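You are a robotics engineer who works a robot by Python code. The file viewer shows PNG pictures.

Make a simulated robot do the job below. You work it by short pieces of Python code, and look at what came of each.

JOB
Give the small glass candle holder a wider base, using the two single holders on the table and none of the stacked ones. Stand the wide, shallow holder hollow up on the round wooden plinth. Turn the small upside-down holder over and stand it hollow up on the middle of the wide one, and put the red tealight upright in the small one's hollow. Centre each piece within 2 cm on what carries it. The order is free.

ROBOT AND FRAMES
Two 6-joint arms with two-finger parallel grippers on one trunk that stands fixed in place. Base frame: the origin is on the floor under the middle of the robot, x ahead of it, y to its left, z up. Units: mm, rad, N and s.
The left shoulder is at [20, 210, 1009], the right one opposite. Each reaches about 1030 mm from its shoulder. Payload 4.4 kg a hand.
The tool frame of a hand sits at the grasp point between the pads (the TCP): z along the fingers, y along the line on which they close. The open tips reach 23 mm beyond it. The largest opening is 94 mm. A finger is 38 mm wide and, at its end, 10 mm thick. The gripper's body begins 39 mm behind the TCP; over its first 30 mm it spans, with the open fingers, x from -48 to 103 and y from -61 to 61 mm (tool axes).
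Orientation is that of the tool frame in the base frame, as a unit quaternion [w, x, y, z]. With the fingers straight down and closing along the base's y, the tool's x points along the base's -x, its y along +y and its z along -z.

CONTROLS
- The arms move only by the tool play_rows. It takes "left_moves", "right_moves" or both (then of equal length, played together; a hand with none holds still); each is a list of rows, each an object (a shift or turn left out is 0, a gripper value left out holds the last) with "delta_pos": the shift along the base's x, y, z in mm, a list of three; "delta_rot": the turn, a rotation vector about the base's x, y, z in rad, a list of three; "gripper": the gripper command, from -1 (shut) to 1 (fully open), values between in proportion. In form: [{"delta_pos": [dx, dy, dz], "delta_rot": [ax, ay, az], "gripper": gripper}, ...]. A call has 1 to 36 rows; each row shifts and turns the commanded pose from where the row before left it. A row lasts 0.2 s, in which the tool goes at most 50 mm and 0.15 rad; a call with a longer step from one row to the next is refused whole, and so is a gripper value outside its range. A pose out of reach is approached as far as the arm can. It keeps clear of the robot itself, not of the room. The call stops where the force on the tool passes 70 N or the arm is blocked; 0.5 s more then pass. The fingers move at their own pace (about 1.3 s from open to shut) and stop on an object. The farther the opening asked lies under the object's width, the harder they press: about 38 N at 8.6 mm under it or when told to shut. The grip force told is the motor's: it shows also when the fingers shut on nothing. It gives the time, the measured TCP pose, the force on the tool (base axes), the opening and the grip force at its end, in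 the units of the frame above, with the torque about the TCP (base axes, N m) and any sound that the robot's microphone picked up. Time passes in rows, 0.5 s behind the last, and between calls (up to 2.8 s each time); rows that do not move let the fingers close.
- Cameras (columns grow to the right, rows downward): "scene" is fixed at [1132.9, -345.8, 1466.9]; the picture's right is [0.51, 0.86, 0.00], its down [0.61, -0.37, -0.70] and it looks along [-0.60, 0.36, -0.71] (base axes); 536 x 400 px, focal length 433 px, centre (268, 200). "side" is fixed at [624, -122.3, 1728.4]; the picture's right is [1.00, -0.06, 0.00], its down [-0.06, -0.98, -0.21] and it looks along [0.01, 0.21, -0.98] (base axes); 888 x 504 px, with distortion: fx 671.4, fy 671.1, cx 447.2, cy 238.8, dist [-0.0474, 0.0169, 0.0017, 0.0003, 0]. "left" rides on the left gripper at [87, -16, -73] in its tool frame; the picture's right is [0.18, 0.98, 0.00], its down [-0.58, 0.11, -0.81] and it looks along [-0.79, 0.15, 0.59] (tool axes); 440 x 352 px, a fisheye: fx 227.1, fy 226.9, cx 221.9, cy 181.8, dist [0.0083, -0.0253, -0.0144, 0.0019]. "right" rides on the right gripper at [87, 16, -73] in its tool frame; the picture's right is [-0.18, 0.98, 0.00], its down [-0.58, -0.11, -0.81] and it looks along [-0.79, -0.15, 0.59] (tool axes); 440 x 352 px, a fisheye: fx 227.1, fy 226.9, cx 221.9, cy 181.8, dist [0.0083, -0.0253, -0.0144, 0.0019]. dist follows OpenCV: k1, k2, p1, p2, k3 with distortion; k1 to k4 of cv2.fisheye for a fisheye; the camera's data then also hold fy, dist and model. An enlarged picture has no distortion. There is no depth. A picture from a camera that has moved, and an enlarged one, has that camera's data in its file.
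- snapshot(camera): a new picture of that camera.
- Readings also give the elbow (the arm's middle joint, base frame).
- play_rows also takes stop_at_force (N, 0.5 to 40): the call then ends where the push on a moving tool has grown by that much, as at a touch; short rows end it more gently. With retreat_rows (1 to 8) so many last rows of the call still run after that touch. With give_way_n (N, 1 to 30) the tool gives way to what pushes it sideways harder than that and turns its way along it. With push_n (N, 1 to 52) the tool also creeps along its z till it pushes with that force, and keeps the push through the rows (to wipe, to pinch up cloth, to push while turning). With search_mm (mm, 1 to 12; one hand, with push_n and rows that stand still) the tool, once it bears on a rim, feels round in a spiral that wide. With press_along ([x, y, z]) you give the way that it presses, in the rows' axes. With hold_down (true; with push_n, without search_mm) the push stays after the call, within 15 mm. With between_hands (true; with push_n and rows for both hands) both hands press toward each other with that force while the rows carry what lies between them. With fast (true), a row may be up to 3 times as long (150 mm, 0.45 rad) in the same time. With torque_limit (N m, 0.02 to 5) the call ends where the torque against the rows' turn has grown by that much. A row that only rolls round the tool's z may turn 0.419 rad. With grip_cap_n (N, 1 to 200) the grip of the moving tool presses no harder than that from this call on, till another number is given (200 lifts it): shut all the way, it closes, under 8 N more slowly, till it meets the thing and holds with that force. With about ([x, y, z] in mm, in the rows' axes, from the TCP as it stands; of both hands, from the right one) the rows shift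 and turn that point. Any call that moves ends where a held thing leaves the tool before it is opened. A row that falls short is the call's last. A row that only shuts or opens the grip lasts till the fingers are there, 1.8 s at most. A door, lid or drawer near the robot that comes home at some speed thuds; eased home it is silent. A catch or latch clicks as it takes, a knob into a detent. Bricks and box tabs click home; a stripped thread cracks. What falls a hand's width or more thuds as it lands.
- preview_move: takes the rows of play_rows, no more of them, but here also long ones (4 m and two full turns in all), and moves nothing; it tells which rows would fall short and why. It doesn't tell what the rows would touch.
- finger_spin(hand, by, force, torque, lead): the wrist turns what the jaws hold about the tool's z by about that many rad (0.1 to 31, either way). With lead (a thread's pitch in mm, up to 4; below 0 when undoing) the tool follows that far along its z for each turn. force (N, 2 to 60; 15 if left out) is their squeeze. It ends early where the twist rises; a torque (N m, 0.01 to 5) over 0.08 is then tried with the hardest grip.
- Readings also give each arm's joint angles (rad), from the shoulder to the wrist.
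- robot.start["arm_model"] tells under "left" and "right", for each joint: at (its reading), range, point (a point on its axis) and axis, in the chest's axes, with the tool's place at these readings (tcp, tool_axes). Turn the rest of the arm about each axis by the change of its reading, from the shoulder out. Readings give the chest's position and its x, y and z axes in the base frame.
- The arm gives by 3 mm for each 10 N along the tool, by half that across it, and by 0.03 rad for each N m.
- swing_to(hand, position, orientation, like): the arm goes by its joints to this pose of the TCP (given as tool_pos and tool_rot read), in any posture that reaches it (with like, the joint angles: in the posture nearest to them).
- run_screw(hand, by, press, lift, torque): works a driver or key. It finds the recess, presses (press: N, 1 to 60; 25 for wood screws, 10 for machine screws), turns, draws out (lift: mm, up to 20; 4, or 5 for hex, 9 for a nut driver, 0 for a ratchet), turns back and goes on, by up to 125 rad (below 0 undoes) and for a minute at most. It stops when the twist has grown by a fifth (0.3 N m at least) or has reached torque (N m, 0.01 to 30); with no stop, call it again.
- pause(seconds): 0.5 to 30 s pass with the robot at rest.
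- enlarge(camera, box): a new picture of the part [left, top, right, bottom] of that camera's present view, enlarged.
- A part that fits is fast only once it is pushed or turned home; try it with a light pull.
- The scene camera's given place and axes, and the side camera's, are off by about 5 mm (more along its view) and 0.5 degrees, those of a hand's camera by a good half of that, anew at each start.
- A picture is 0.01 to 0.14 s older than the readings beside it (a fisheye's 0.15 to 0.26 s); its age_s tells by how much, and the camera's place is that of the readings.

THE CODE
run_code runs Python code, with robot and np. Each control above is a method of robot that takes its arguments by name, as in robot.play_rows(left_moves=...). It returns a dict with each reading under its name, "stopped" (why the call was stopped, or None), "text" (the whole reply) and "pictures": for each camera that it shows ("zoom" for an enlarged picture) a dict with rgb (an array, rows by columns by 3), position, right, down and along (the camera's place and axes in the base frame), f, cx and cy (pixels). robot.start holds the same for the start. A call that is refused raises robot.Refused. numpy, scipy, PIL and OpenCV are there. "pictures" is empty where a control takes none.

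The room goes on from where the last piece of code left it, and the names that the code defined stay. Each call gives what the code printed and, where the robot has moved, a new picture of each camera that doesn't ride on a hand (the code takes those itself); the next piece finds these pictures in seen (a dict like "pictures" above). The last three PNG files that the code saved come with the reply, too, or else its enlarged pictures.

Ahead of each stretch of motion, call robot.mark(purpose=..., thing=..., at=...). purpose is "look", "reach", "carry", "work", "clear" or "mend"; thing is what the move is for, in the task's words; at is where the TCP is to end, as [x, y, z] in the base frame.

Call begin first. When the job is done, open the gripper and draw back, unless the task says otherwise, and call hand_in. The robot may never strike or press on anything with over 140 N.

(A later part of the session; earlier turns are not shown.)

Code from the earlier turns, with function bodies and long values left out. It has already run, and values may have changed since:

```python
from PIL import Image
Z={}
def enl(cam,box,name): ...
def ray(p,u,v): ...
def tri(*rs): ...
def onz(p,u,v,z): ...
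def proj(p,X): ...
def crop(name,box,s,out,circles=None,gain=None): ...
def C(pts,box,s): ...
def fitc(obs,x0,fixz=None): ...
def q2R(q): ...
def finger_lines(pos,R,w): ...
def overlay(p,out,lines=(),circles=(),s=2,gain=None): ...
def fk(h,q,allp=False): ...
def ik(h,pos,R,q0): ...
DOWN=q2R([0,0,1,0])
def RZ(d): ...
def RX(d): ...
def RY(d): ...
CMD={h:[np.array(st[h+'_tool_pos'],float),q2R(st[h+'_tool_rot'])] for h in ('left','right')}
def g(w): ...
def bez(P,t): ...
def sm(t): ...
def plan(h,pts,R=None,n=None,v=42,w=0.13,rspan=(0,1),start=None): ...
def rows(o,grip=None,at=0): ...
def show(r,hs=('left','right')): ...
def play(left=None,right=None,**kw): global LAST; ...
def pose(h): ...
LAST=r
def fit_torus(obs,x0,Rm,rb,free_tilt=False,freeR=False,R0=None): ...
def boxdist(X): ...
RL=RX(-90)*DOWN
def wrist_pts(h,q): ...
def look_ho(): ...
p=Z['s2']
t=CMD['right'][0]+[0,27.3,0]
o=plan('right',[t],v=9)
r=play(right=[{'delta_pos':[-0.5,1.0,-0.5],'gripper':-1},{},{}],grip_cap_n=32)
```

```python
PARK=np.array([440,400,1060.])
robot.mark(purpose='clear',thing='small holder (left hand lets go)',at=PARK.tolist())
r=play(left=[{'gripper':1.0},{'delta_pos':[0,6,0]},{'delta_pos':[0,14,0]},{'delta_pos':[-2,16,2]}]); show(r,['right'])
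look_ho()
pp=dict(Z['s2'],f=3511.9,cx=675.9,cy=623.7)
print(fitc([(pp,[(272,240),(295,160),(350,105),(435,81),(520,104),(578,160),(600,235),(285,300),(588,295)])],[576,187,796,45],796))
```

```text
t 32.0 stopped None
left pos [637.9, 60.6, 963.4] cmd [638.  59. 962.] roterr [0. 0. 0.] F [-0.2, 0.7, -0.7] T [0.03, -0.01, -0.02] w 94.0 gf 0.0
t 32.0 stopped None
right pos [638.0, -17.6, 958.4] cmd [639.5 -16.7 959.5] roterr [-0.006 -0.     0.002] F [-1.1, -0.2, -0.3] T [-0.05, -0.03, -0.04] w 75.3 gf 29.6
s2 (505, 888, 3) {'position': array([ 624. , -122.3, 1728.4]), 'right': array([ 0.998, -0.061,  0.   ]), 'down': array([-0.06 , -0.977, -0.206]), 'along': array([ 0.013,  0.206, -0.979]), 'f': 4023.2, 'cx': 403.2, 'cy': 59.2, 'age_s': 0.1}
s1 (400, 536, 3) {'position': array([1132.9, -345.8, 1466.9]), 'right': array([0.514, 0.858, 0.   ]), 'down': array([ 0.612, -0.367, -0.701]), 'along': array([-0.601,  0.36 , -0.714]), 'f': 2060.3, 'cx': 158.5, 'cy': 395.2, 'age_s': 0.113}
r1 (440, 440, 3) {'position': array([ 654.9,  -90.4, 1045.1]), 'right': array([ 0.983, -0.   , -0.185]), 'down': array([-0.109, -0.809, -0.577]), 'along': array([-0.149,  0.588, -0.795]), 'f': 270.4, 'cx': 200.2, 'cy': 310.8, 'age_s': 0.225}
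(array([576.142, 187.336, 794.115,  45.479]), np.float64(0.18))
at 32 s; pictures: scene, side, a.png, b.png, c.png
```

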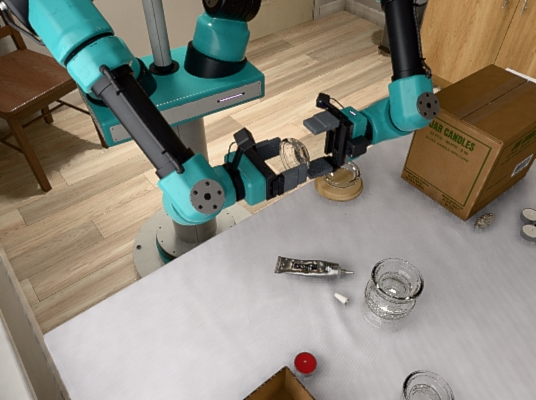

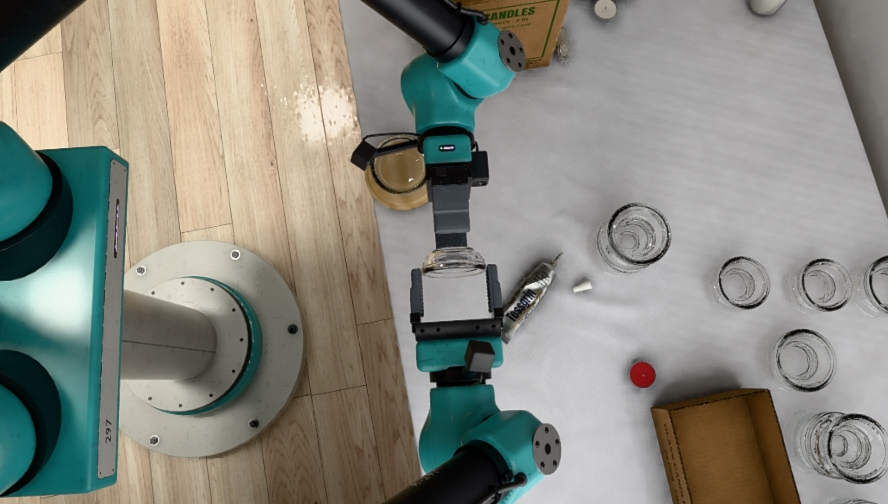

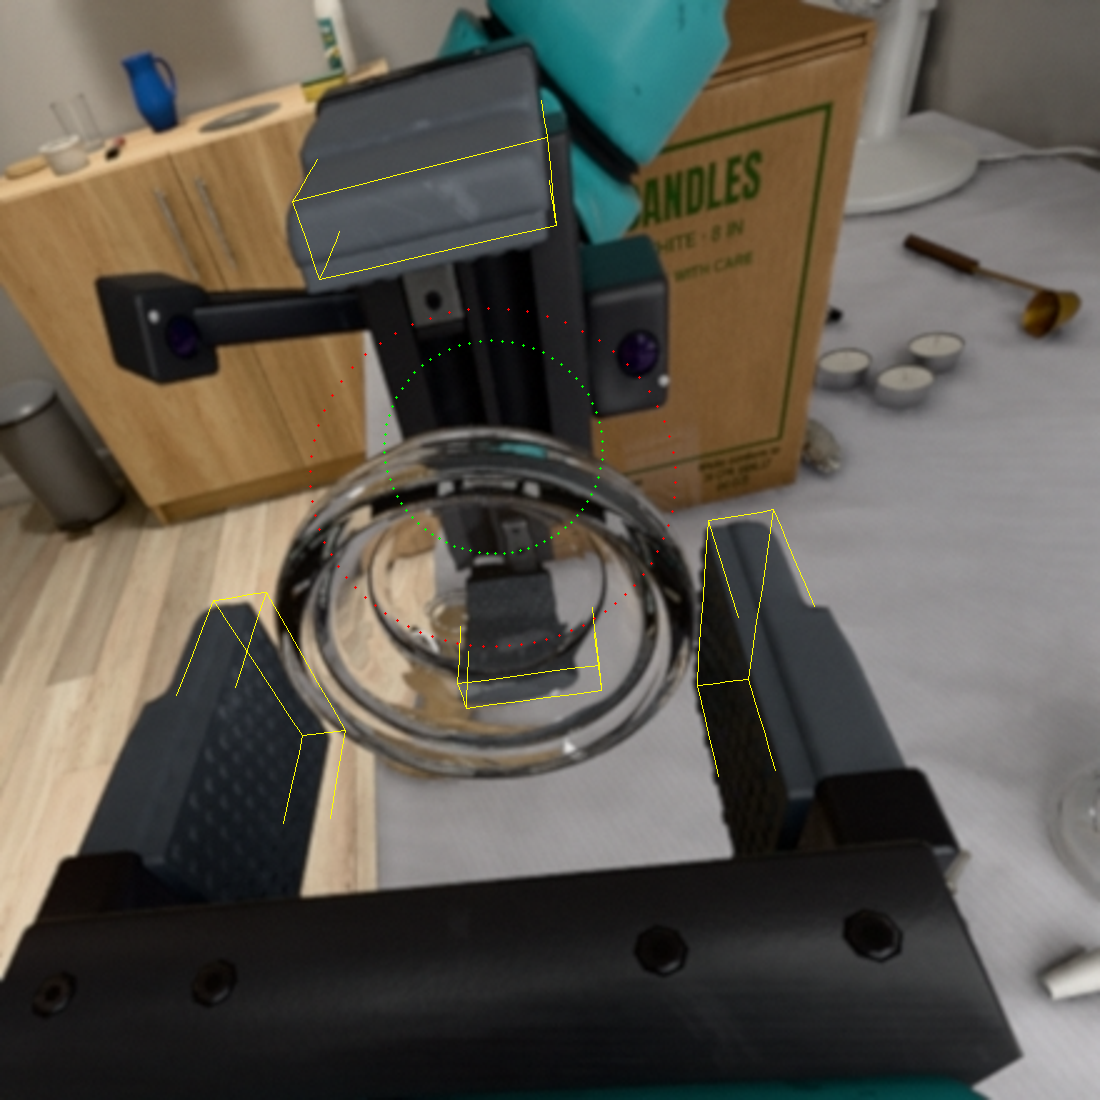

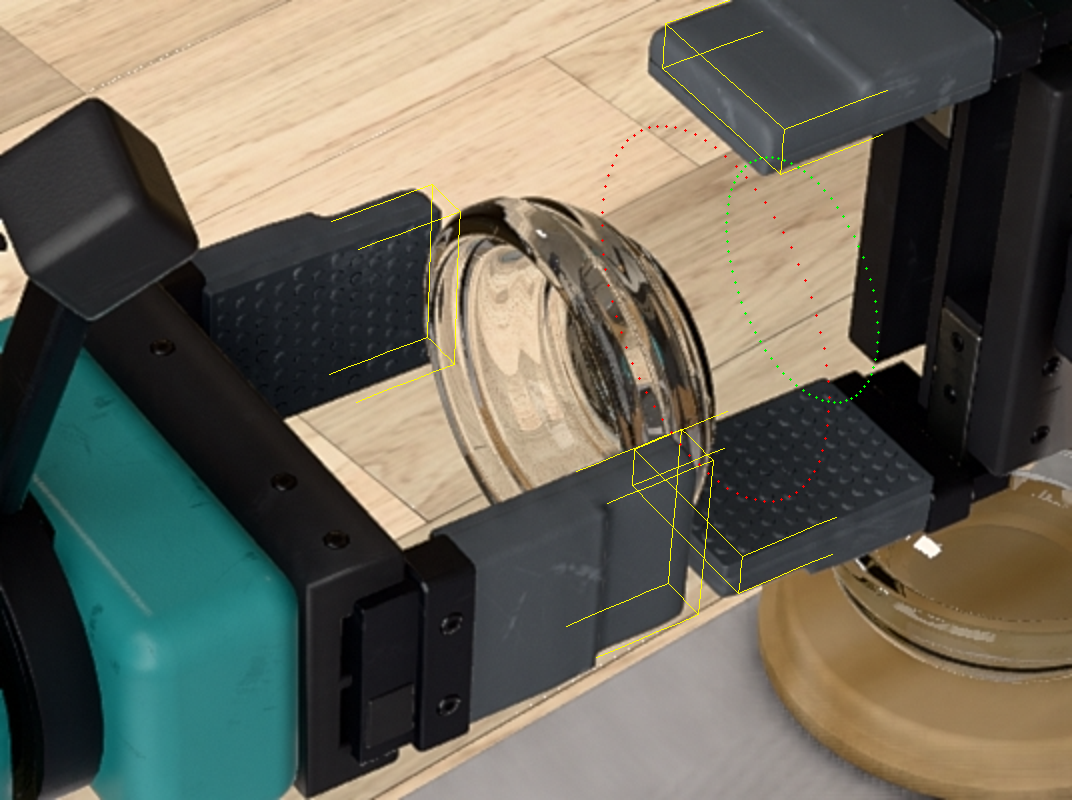

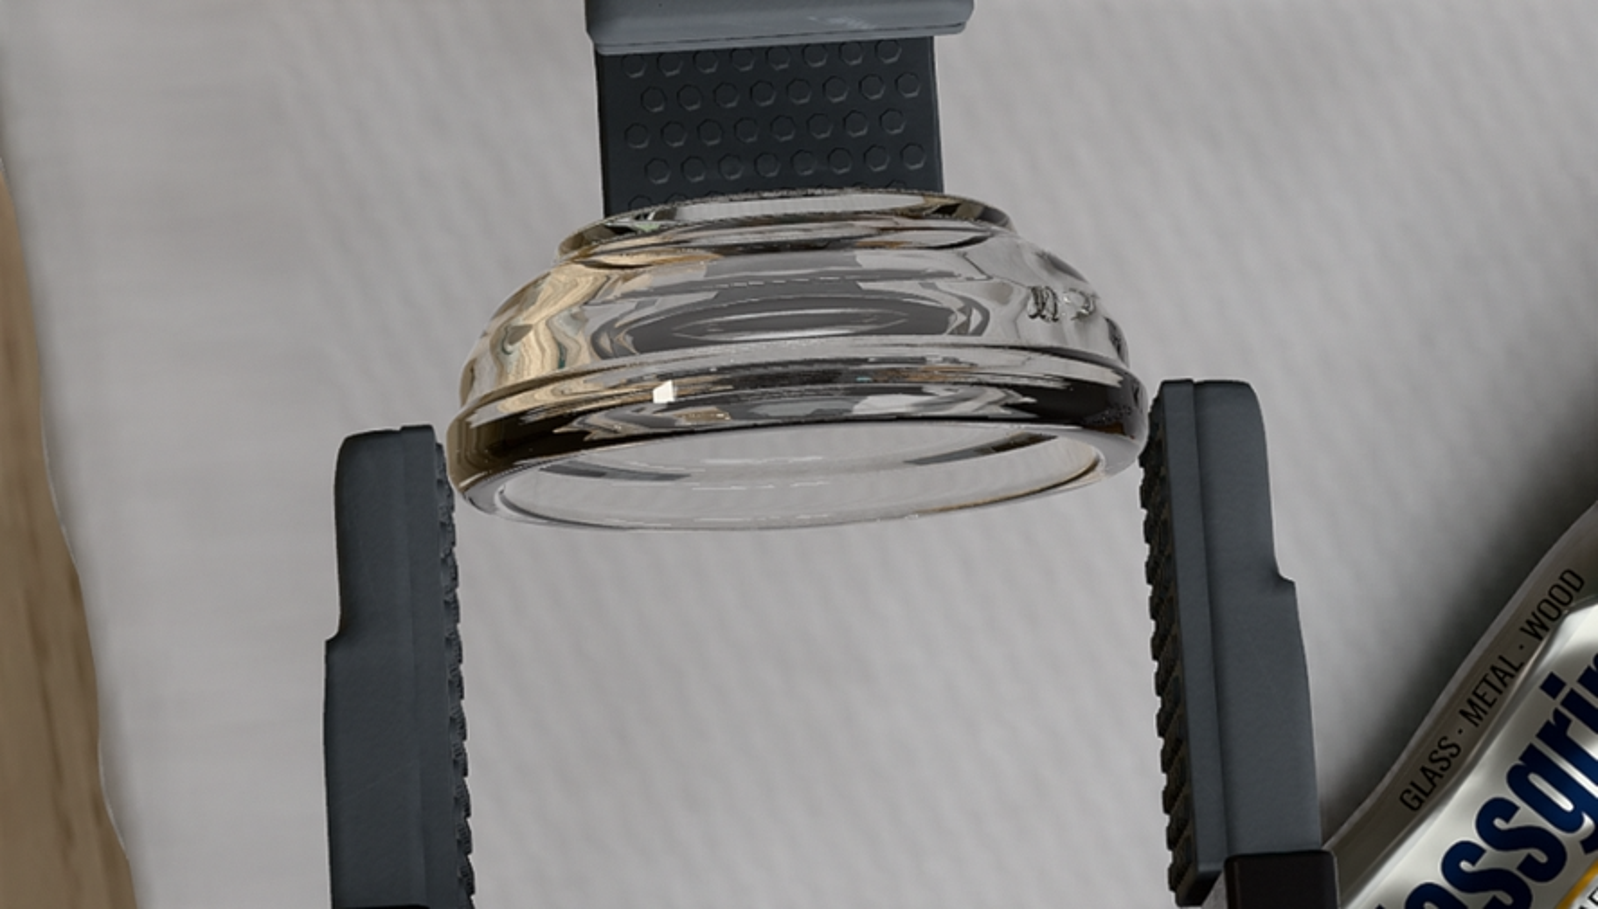

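```python
WP=np.array([576,189,766.5]); Rpl=RZ(-45)*DOWN
oL=plan('left',[np.array([560,70,1020.]),np.array([440,200,1060.]),PARK],RL,n=15)
oR=plan('right',[np.array([630,30,915.]),WP+[0,0,150],WP+[0,0,84]],Rpl,n=21,rspan=(0,0.8))
oR=[oR[0]]*3+oR; oL=oL+[oL[-1]]*(len(oR)-len(oL))
def cloud(h,p,R,q):
    w,pl=wrist_pts(h,q); el=fk(h,q,True)[2][3]
    L=[(p+R.apply([0,0,22]),45),(p+R.apply([0,45,0]),28),(p+R.apply([0,-45,0]),28),(p+R.apply([0,0,-70]),75),(p+R.apply([90,0,-80]),38),(w,65),((w+pl)/2,65)]
    return L+[(w+(el-w)*t,55) for t in (.3,.6,1)]
q1=LAST['left_joint angles'];q2=LAST['right_joint angles']
for (p1,R1),(p2,R2) in zip(oL,oR):
    q1,e1=ik('left',p1,R1,q1); q2,e2=ik('right',p2,R2,q2)
    d=min(np.linalg.norm(a-b)-ra-rb for a,ra in cloud('left',p1,R1,q1) for b,rb in cloud('right',p2,R2,q2))
    print(p1.round(),p2.round(),round(e1+e2,1),'gap',round(d),'box',round(boxdist(wrist_pts('left',q1)[0])),q2)
print(robot.preview_move(left_moves=rows(oL),right_moves=rows(oR))['text'],max(np.linalg.norm(x['delta_rot']) for x in rows(oR)),max(np.linalg.norm(x['delta_pos']) for x in rows(oL)))
```

```text
[638.  59. 962.] [640. -17. 960.] 0.0 gap -58 box 100 [-0.021  0.929  0.     1.501  1.352  1.295  0.745]
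[634.  60. 965.] [640. -17. 960.] 0.0 gap -57 box 99 [-0.021  0.929  0.     1.501  1.352  1.295  0.745]
[621.  63. 974.] [640. -17. 960.] 0.0 gap -48 box 97 [-0.021  0.929  0.     1.501  1.352  1.295  0.745]
[601.  72. 987.] [640. -17. 960.] 0.0 gap -25 box 95 [-0.021  0.929  0.     1.501  1.352  1.295  0.745]
[ 573.   89. 1002.] [639. -16. 958.] 0.0 gap 10 box 97 [-0.024  0.929  0.     1.5    1.342  1.288  0.746]
[ 546.  114. 1016.] [639. -12. 956.] 0.0 gap 48 box 108 [-0.034  0.928  0.     1.496  1.314  1.267  0.749]
[ 522.  142. 1027.] [637.  -6. 951.] 0.0 gap 84 box 126 [-0.053  0.927  0.     1.49   1.266  1.232  0.754]
[ 500.  173. 1037.] [635.   3. 946.] 0.0 gap 117 box 146 [-0.082  0.923  0.     1.486  1.199  1.183  0.767]
[ 482.  207. 1044.] [631.  15. 940.] 0.0 gap 147 box 162 [-0.122  0.918  0.     1.482  1.11   1.119  0.791]
[ 467.  243. 1050.] [627.  29. 935.] 0.0 gap 173 box 175 [-0.173  0.912  0.     1.482  1.002  1.046  0.83 ]
[ 455.  280. 1055.] [623.  44. 930.] 0.0 gap 199 box 183 [-0.228  0.908  0.     1.485  0.886  0.976  0.884]
[ 447.  318. 1058.] [618.  59. 926.] 0.0 gap 212 box 188 [-0.286  0.906  0.     1.491  0.759  0.911  0.954]
[ 442.  353. 1059.] [614.  73. 922.] 0.0 gap 216 box 190 [-0.346  0.908  0.     1.5    0.621  0.854  1.039]
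[ 440.  379. 1060.] [609.  88. 918.] 0.0 gap 211 box 189 [-0.406  0.914  0.     1.512  0.471  0.807  1.14 ]
[ 440.  395. 1060.] [604. 103. 913.] 0.0 gap 197 box 188 [-0.465  0.925  0.     1.525  0.311  0.772  1.255]
[ 440.  400. 1060.] [600. 117. 909.] 0.0 gap 175 box 188 [-0.521  0.94   0.     1.539  0.143  0.753  1.379]
[ 440.  400. 1060.] [595. 132. 904.] 0.0 gap 151 box 188 [-0.574  0.961  0.     1.552 -0.027  0.751  1.506]
[ 440.  400. 1060.] [590. 146. 898.] 0.0 gap 130 box 188 [-0.623  0.986  0.     1.562 -0.192  0.767  1.627]
[ 440.  400. 1060.] [586. 160. 891.] 0.0 gap 114 box 188 [-0.667  1.018  0.     1.566 -0.345  0.801  1.737]
[ 440.  400. 1060.] [582. 172. 883.] 0.0 gap 106 box 188 [-0.687  1.044  0.     1.557 -0.377  0.804  1.771]
[ 440.  400. 1060.] [579. 182. 873.] 0.0 gap 103 box 188 [-0.696  1.065  0.     1.549 -0.378  0.794  1.783]
[ 440.  400. 1060.] [577. 187. 864.] 0.0 gap 105 box 188 [-0.699  1.082  0.     1.546 -0.382  0.782  1.793]
[ 440.  400. 1060.] [576. 189. 857.] 0.0 gap 108 box 188 [-0.699  1.093  0.     1.545 -0.386  0.772  1.798]
[ 440.  400. 1060.] [576. 189. 852.] 0.0 gap 110 box 188 [-0.697  1.1    0.     1.546 -0.389  0.765  1.801]
[ 440.  400. 1060.] [576. 189. 850.] 0.0 gap 111 box 188 [-0.697  1.102  0.     1.547 -0.391  0.762  1.802]
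every row is in reach 0.1363310728141593 39.0215049094544
at 32 s; pictures: scene, side
```

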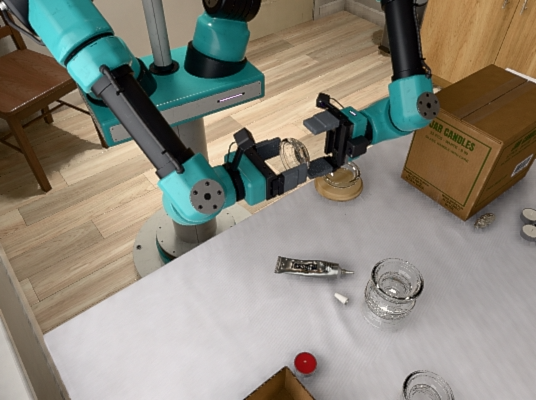

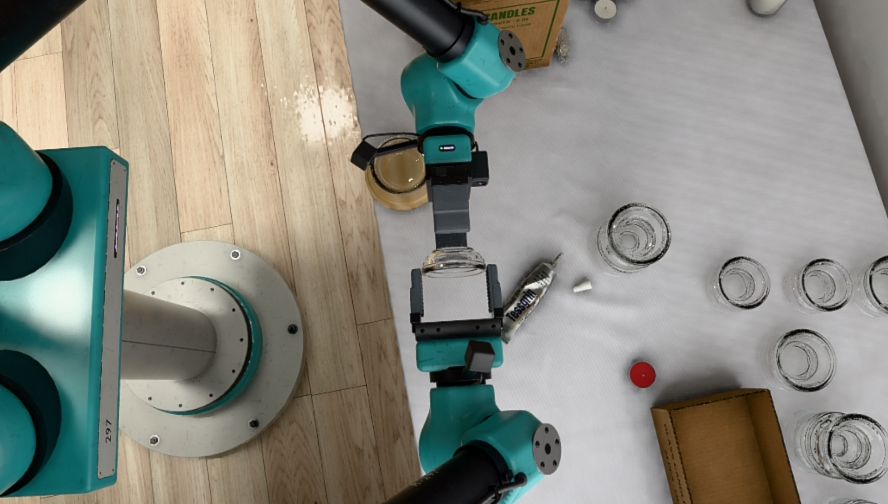

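```python
robot.mark(purpose='carry',thing='small holder',at=(WP+[0,0,52]).tolist())
r=play(left=rows(oL),right=rows(oR))
def look_pl(circ=()):
    p=enl('right',[100,30,360,240],'r1'); p2=enl('scene',[299,125,389,205],'s1')
    pl=robot.snapshot(camera='left')['pictures']['left']; print(proj(pl,WP+[0,0,30]))
    Image.fromarray(pl['rgb']).save('c.png')
    overlay(p,'a.png',(),circ,s=2.5); overlay(p2,'b.png',(),circ,s=2.5)
look_pl([(WP+[0,0,26],45.6,(255,0,0))])
```

```text
t 37.1 stopped None
left pos [440.9, 400.7, 1060.0] cmd [ 440.  400. 1060.] roterr [-0. -0. -0.] F [0.1, 0.9, 0.0] T [-0.02, 0.01, -0.03] w 94.0 gf 0.1
right pos [575.3, 189.7, 848.4] cmd [576.  189.  850.5] roterr [-0.002  0.001  0.001] F [-0.7, -0.6, 0.1] T [-0.04, 0.0, -0.02] w 75.3 gf 29.9
r1 (440, 440, 3) {'position': array([524.7, 263. , 921.5]), 'right': array([ 0.824,  0.567, -0.001]), 'down': array([ 0.336, -0.486,  0.807]), 'along': array([ 0.456, -0.665, -0.591]), 'f': 270.4, 'cx': 200.2, 'cy': 310.8, 'age_s': 0.201}
s1 (400, 536, 3) {'position': array([1132.9, -345.8, 1466.9]), 'right': array([0.514, 0.858, 0.   ]), 'down': array([ 0.612, -0.367, -0.701]), 'along': array([-0.601,  0.36 , -0.714]), 'f': 2163.3, 'cx': -112.0, 'cy': 375.0, 'age_s': 0.122}
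[[343.656 145.351]]
at 37 s; pictures: scene, side, c.png, a.png, b.png
```

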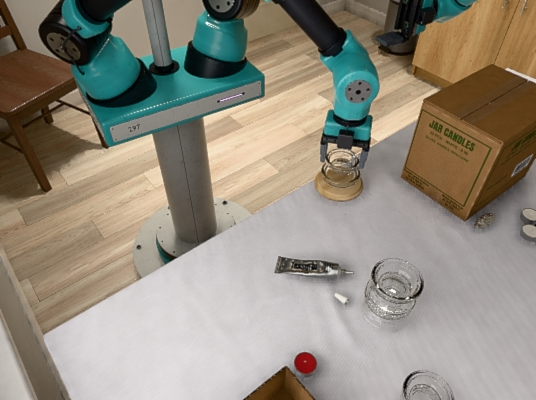

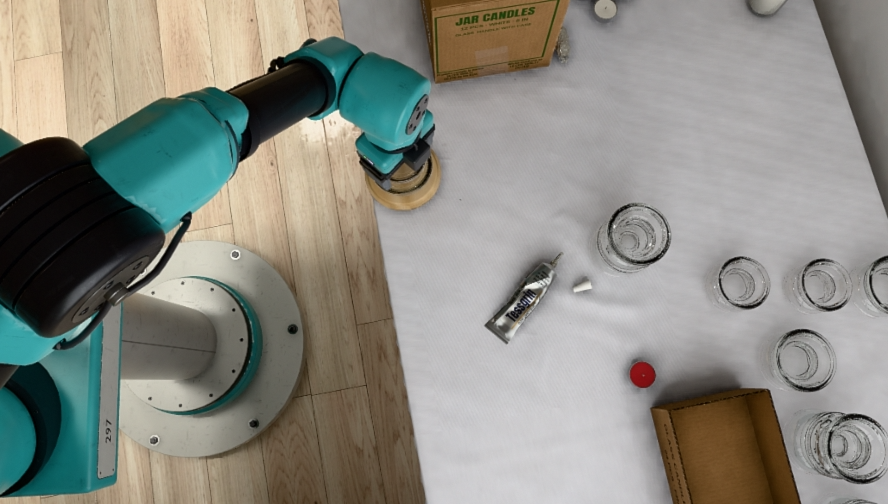

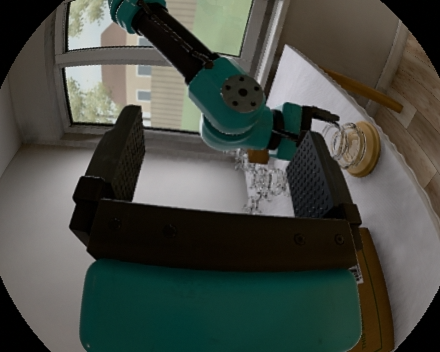

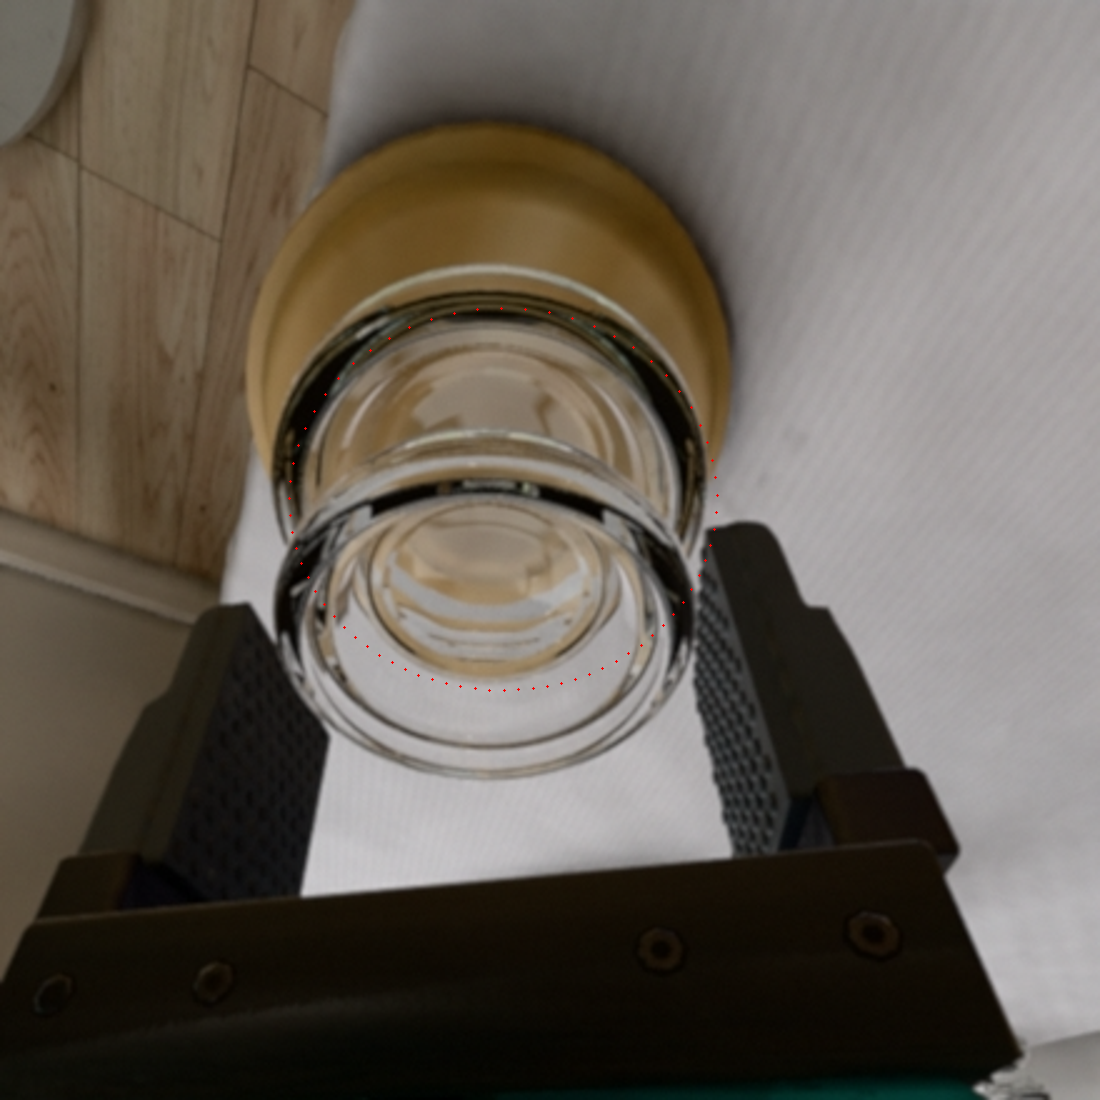

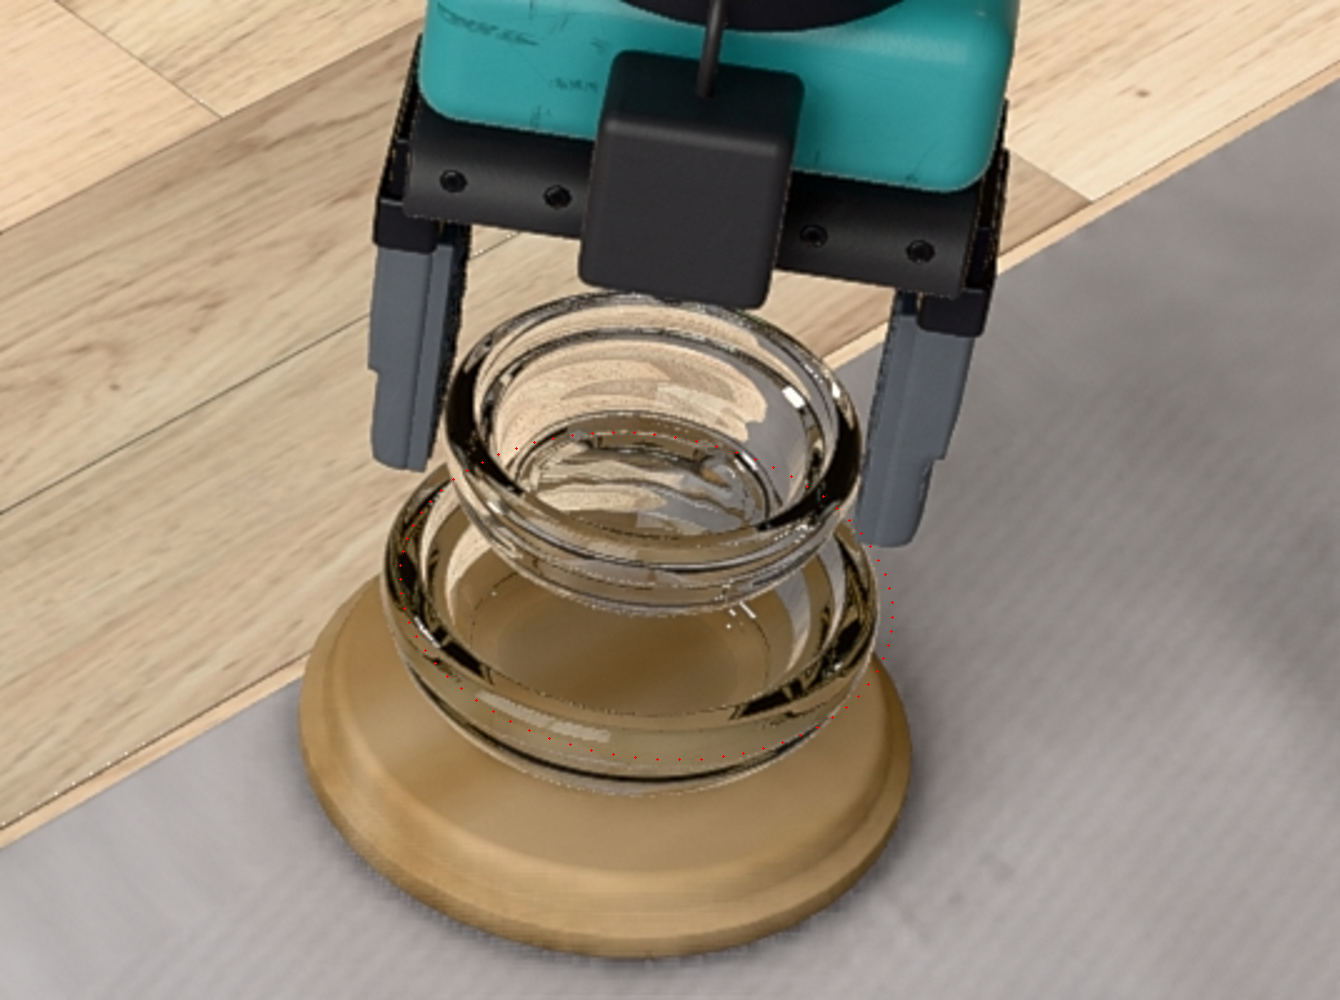

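```python
D=lambda L:[(u/2.5,v/2.5) for u,v in L]
sm_r=D([(275,610),(288,552),(285,675),(330,732),(400,768),(490,780),(580,763),(650,715),(694,620),(680,545)])
wd_r=D([(272,480),(282,410),(283,535),(706,480),(693,405),(697,545)])
sm_s=D([(443,420),(462,360),(520,313),(610,291),(790,338),(845,395),(864,455),(452,468),(857,495)])
wd_s=D([(381,575),(397,517),(440,467),(392,628),(850,517),(872,565),(878,612),(868,660)])
print('small',fit_torus([(Z['r1'],sm_r)],[576,189,828],35.5,2.4),fit_torus([(Z['r1'],sm_r),(Z['s1'],sm_s)],[576,189,828],35.5,2.4))
print('wide',fit_torus([(Z['r1'],wd_r)],[576,189,793],42.6,3),fit_torus([(Z['r1'],wd_r),(Z['s1'],wd_s)],[576,189,793],42.6,3))
p3=enl('side',[353,130,453,216],'s2'); p=enl('left',[305,100,395,190],'l1'); overlay(p,'a.png',s=2.2)
```

```text
small (array([571.494, 189.408, 829.567,   0.   ,   0.   ,   0.   ]), 0.46) (array([571.782, 188.561, 828.927,   0.   ,   0.   ,   0.   ]), 0.49)
wide (array([571.382, 190.966, 790.959,   0.   ,   0.   ,   0.   ]), 0.16) (array([571.6  , 189.708, 790.845,   0.   ,   0.   ,   0.   ]), 0.58)
s2 (505, 888, 3) {'position': array([ 624. , -122.3, 1728.4]), 'right': array([ 0.998, -0.061,  0.   ]), 'down': array([-0.06 , -0.977, -0.206]), 'along': array([ 0.013,  0.206, -0.979]), 'f': 3920.1, 'cx': 702.8, 'cy': 637.6, 'age_s': 0.11}
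l1 (440, 440, 3) {'position': array([ 352.3,  474.1, 1075.2]), 'right': array([-0.183,  0.002, -0.983]), 'down': array([ 0.582,  0.806, -0.107]), 'along': array([ 0.792, -0.592, -0.148]), 'f': 672.8, 'cx': -257.9, 'cy': 369.3, 'age_s': 0.233}
at 37 s; pictures: s2.png, l1.png, a.png
```

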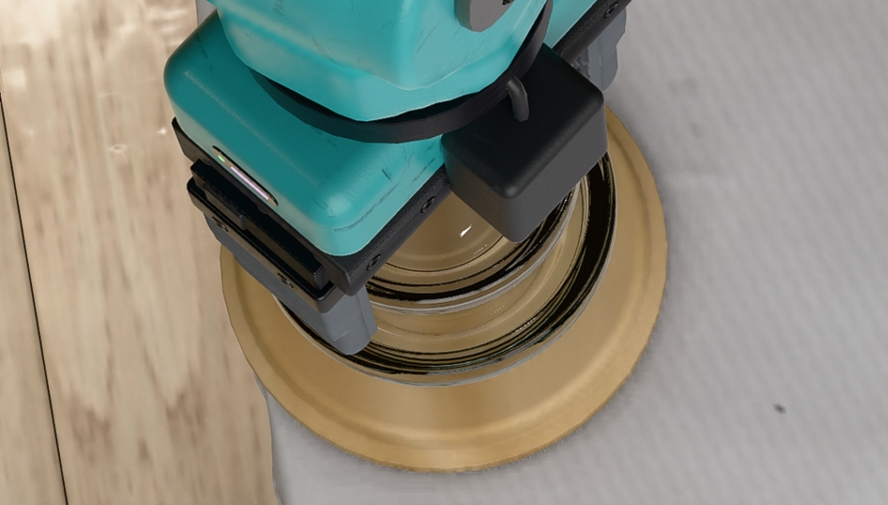

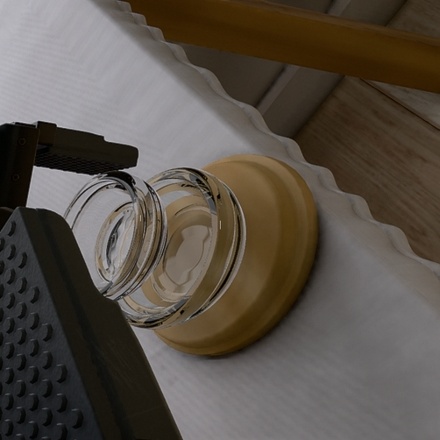

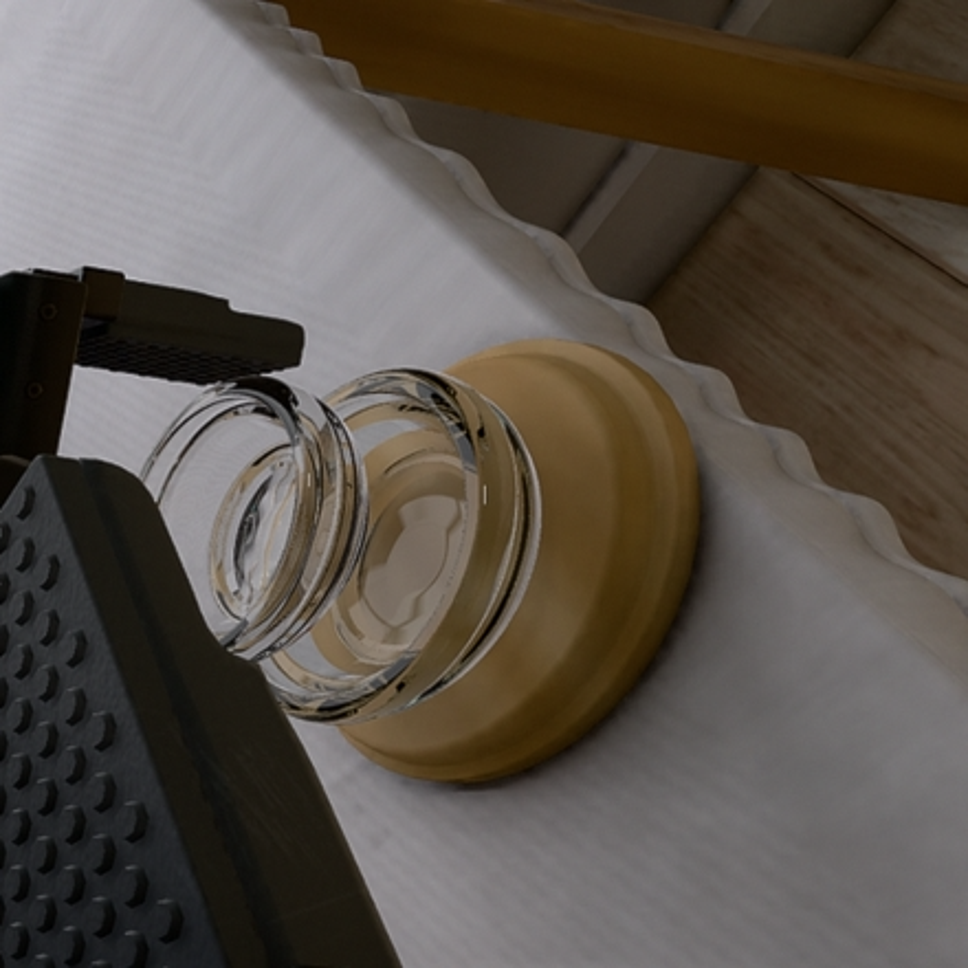

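```python
r=play(right=[{'delta_pos':[0,0.3,-4]},{'delta_pos':[0,0.3,-5]},{'delta_pos':[0,0,-5]},{'delta_pos':[0,0,-5]},{'delta_pos':[0,0,-4]},{'delta_pos':[0,0,-3]}]+[{'delta_pos':[0,0,-1.4]}]*11,stop_at_force=3.5)
p=enl('right',[100,30,360,240],'r1'); p2=enl('scene',[304,135,378,201],'s1'); p3=enl('left',[305,100,395,190],'l1')
overlay(p,'a.png',s=2.2); overlay(p2,'b.png',s=2.5); overlay(p3,'c.png',s=2.2)
```

```text
t 39.8 stopped stopped in row 11 (right hand): the force on the tool changed by as much as was asked; the commanded pose now lies on the row's line, as far along as the tool got
right pos [574.4, 189.3, 819.1] cmd [574.4 189.3 819.1] roterr [0. 0. 0.] F [-0.2, -0.1, 1.4] T [0.03, -0.02, -0.02] w 75.3 gf 30.1
r1 (440, 440, 3) {'position': array([524.8, 262.5, 891.4]), 'right': array([ 0.824,  0.567, -0.002]), 'down': array([ 0.336, -0.484,  0.808]), 'along': array([ 0.457, -0.666, -0.589]), 'f': 270.4, 'cx': 200.2, 'cy': 310.8, 'age_s': 0.208}
s1 (400, 536, 3) {'position': array([1132.9, -345.8, 1466.9]), 'right': array([0.514, 0.858, 0.   ]), 'down': array([ 0.612, -0.367, -0.701]), 'along': array([-0.601,  0.36 , -0.714]), 'f': 2622.2, 'cx': -174.4, 'cy': 393.9, 'age_s': 0.095}
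l1 (440, 440, 3) {'position': array([ 352.3,  474.1, 1075.2]), 'right': array([-0.183,  0.002, -0.983]), 'down': array([ 0.582,  0.806, -0.107]), 'along': array([ 0.792, -0.592, -0.148]), 'f': 672.8, 'cx': -257.9, 'cy': 369.3, 'age_s': 0.24}
at 40 s; pictures: scene, side, a.png, b.png, c.png
```

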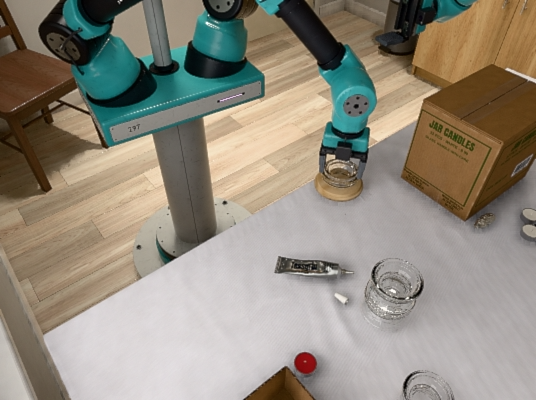

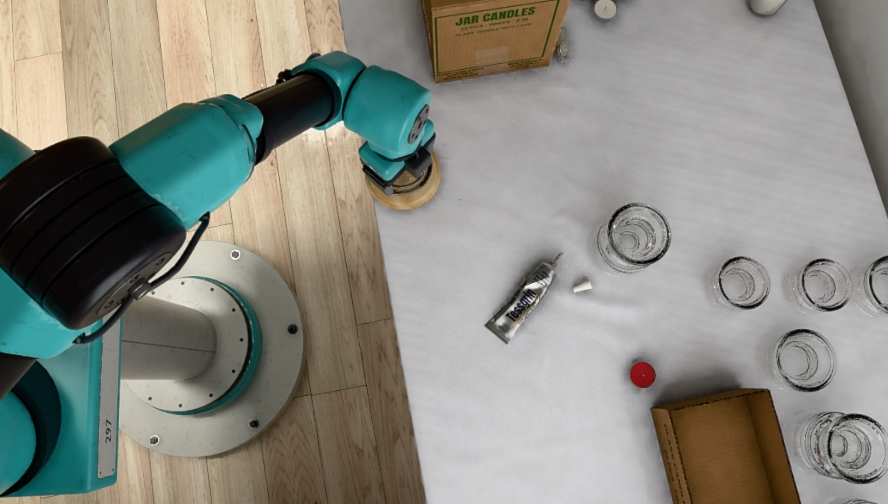

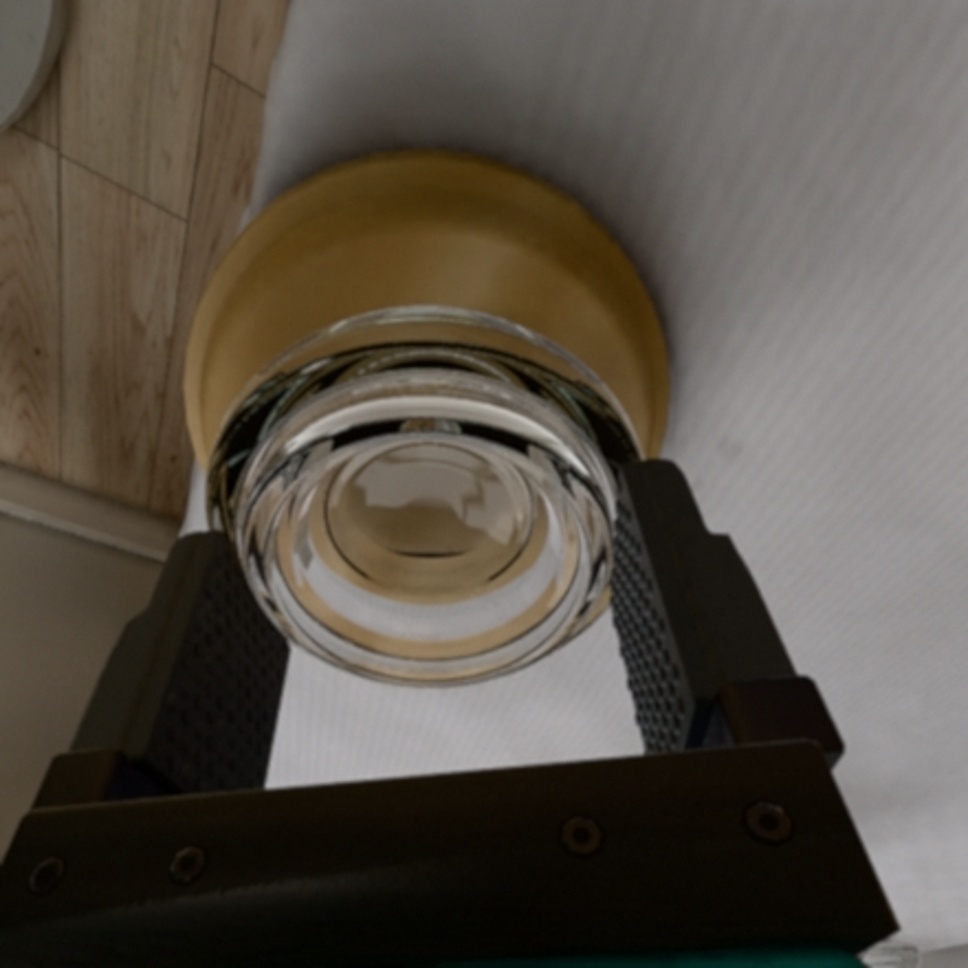

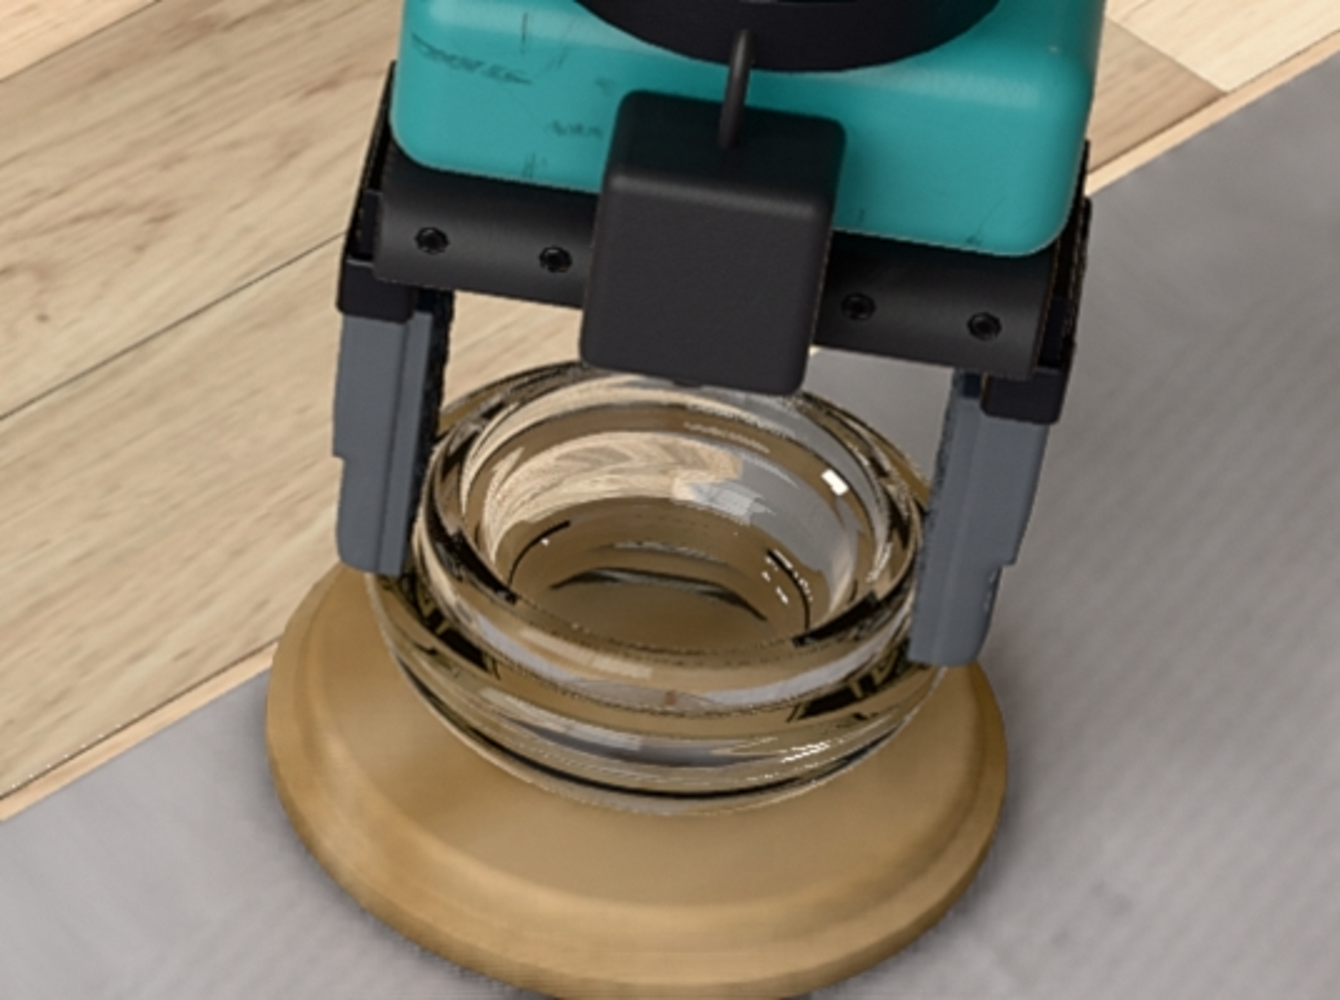

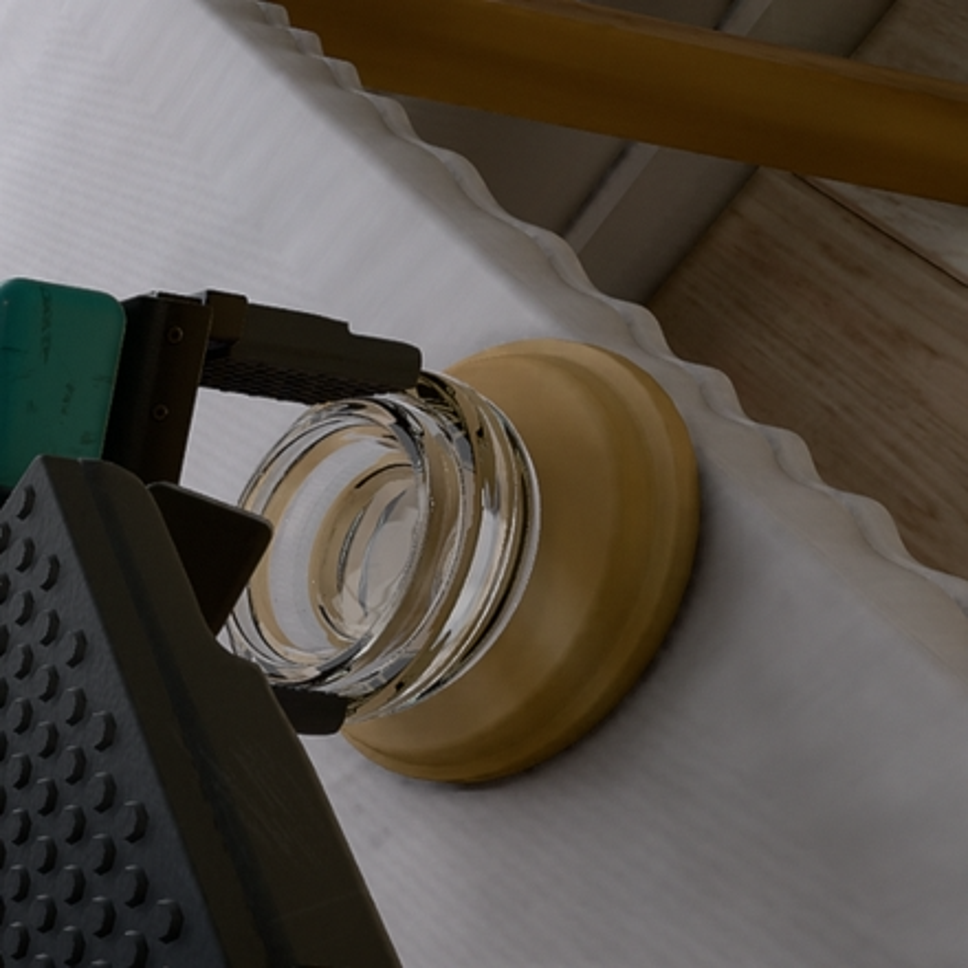

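```python
TL=np.array([899.5,-131.5,765.]); Rt=RY(-35)*DOWN
Gt=TL+[-3,0,-7.8]-Rt.apply([19,0,23]); zt=Rt.apply([0,0,1])
p0,R0=CMD['right']; p0=p0+[0,0,0.7]
pre=Gt-28*zt
o=plan('right',[p0+[0,0,90],pre-110*zt,pre],Rt,v=38,rspan=(0.08,0.9),start=(p0,R0))
q=LAST['right_joint angles']
for p,R in o:
    q,e=ik('right',p,R,q); print(p.round(),q,round(e,1),'cam',(p+R.apply([108,16,-70])).round(),wrist_pts('right',q)[1].round())
print(Gt,robot.preview_move(right_moves=rows(o))['text'])
qg,e=ik('right',Gt,Rt,q);print(qg,e)
for yaw in (-20,0,20,40,60,80):
    Rq=RZ(yaw)*Rt; Tq=np.array([574.5,189.3,812])+RZ(yaw).apply(Gt-TL)
    o2=plan('right',[Gt+[-40,0,100],Tq+[0,0,70],Tq],Rq,v=38,rspan=(0.1,0.9),start=(Gt,Rt)); q=qg;Q=[];E=0
    for p,R in o2:
        q,e=ik('right',p,R,q);Q.append(q);E=max(E,e)
    print(yaw,round(E,1),q,np.abs(np.diff(Q,axis=0)).max().round(2),np.min(Q,0)[5].round(2))
```

```text
[574. 189. 820.] [-0.685  1.143  0.     1.556 -0.418  0.716  1.824] 0.0 cam [509. 277. 890.] [661. 139. 997.]
[575. 189. 824.] [-0.687  1.137  0.     1.555 -0.414  0.722  1.821] 0.0 cam [509. 277. 894.] [ 661.  139. 1001.]
[577. 186. 835.] [-0.686  1.12   0.     1.553 -0.406  0.739  1.809] 0.0 cam [512. 274. 905.] [ 663.  134. 1012.]
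[586. 175. 850.] [-0.672  1.096  0.     1.548 -0.4    0.764  1.783] 0.0 cam [520. 263. 919.] [ 670.  121. 1027.]
[601. 155. 862.] [-0.647  1.066  0.     1.566 -0.461  0.762  1.753] 0.0 cam [529. 241. 928.] [ 680.  105. 1043.]
[622. 129. 872.] [-0.609  1.036  0.     1.59  -0.552  0.745  1.716] 0.0 cam [542. 210. 933.] [ 693.   84. 1058.]
[645. 101. 878.] [-0.565  1.013  0.     1.61  -0.651  0.72   1.679] 0.0 cam [556. 178. 932.] [ 706.   62. 1068.]
[668.  73. 881.] [-0.518  0.996  0.     1.626 -0.753  0.689  1.645] 0.0 cam [571. 145. 929.] [ 720.   39. 1075.]
[691.  45. 883.] [-0.467  0.984  0.     1.636 -0.859  0.654  1.613] 0.0 cam [587. 111. 924.] [ 734.   16. 1079.]
[715.  18. 882.] [-0.413  0.977  0.     1.639 -0.968  0.614  1.584] 0.0 cam [605.  77. 916.] [ 748.   -7. 1081.]
[739.  -9. 879.] [-0.358  0.977  0.     1.633 -1.08   0.572  1.557] 0.0 cam [623.  43. 907.] [ 763.  -31. 1080.]
[763. -36. 875.] [-0.3    0.982  0.     1.618 -1.194  0.526  1.533] 0.0 cam [643.   9. 895.] [ 777.  -54. 1077.]
[788. -62. 869.] [-0.242  0.996  0.     1.591 -1.31   0.477  1.511] 0.0 cam [664. -25. 882.] [ 792.  -77. 1072.]
[813. -86. 860.] [-0.185  1.019  0.     1.55  -1.426  0.425  1.493] 0.0 cam [687. -58. 865.] [ 807.  -99. 1063.]
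[ 838. -108.  848.] [-0.13   1.052  0.     1.495 -1.539  0.372  1.479] 0.0 cam [710. -88. 846.] [ 823. -118. 1050.]
[ 859. -122.  835.] [-0.099  1.094  0.     1.425 -1.548  0.343  1.424] 0.0 cam [ 730. -106.  830.] [ 838. -137. 1036.]
[ 873. -129.  822.] [-0.089  1.134  0.     1.357 -1.477  0.339  1.34 ] 0.0 cam [ 744. -113.  818.] [ 851. -152. 1023.]
[ 880. -131.  813.] [-0.085  1.162  0.     1.314 -1.437  0.338  1.295] 0.0 cam [ 752. -115.  809.] [ 858. -159. 1013.]
[ 883. -132.  810.] [-0.085  1.171  0.     1.3   -1.425  0.338  1.282] 0.0 cam [ 754. -116.  805.] [ 860. -160. 1010.]
[ 898.872 -131.5    786.938] every row is in reach
[-0.081  1.242  0.     1.196 -1.333  0.343  1.181] 1.7168441235600859e-12
-20 0.0 [-0.715  1.111  0.     1.87  -1.554  0.782  2.445] 0.16 0.34
0 0.0 [-0.637  1.067  0.     1.954 -1.91   0.645  2.397] 0.14 0.34
20 0.0 [-0.545  1.037  0.     1.979 -2.268  0.492  2.336] 0.12 0.34
40 0.0 [-0.454  1.024  0.     1.934 -2.655  0.29   2.316] 0.12 0.23
60 14.5 [-0.414  1.025  0.     1.84  -2.862  0.044  2.185] 0.3 -0.03
80 1.2 [-0.472  1.017  0.     1.928 -1.513 -0.178  0.588] 1.06 -0.21
at 40 s; pictures: scene, side
```

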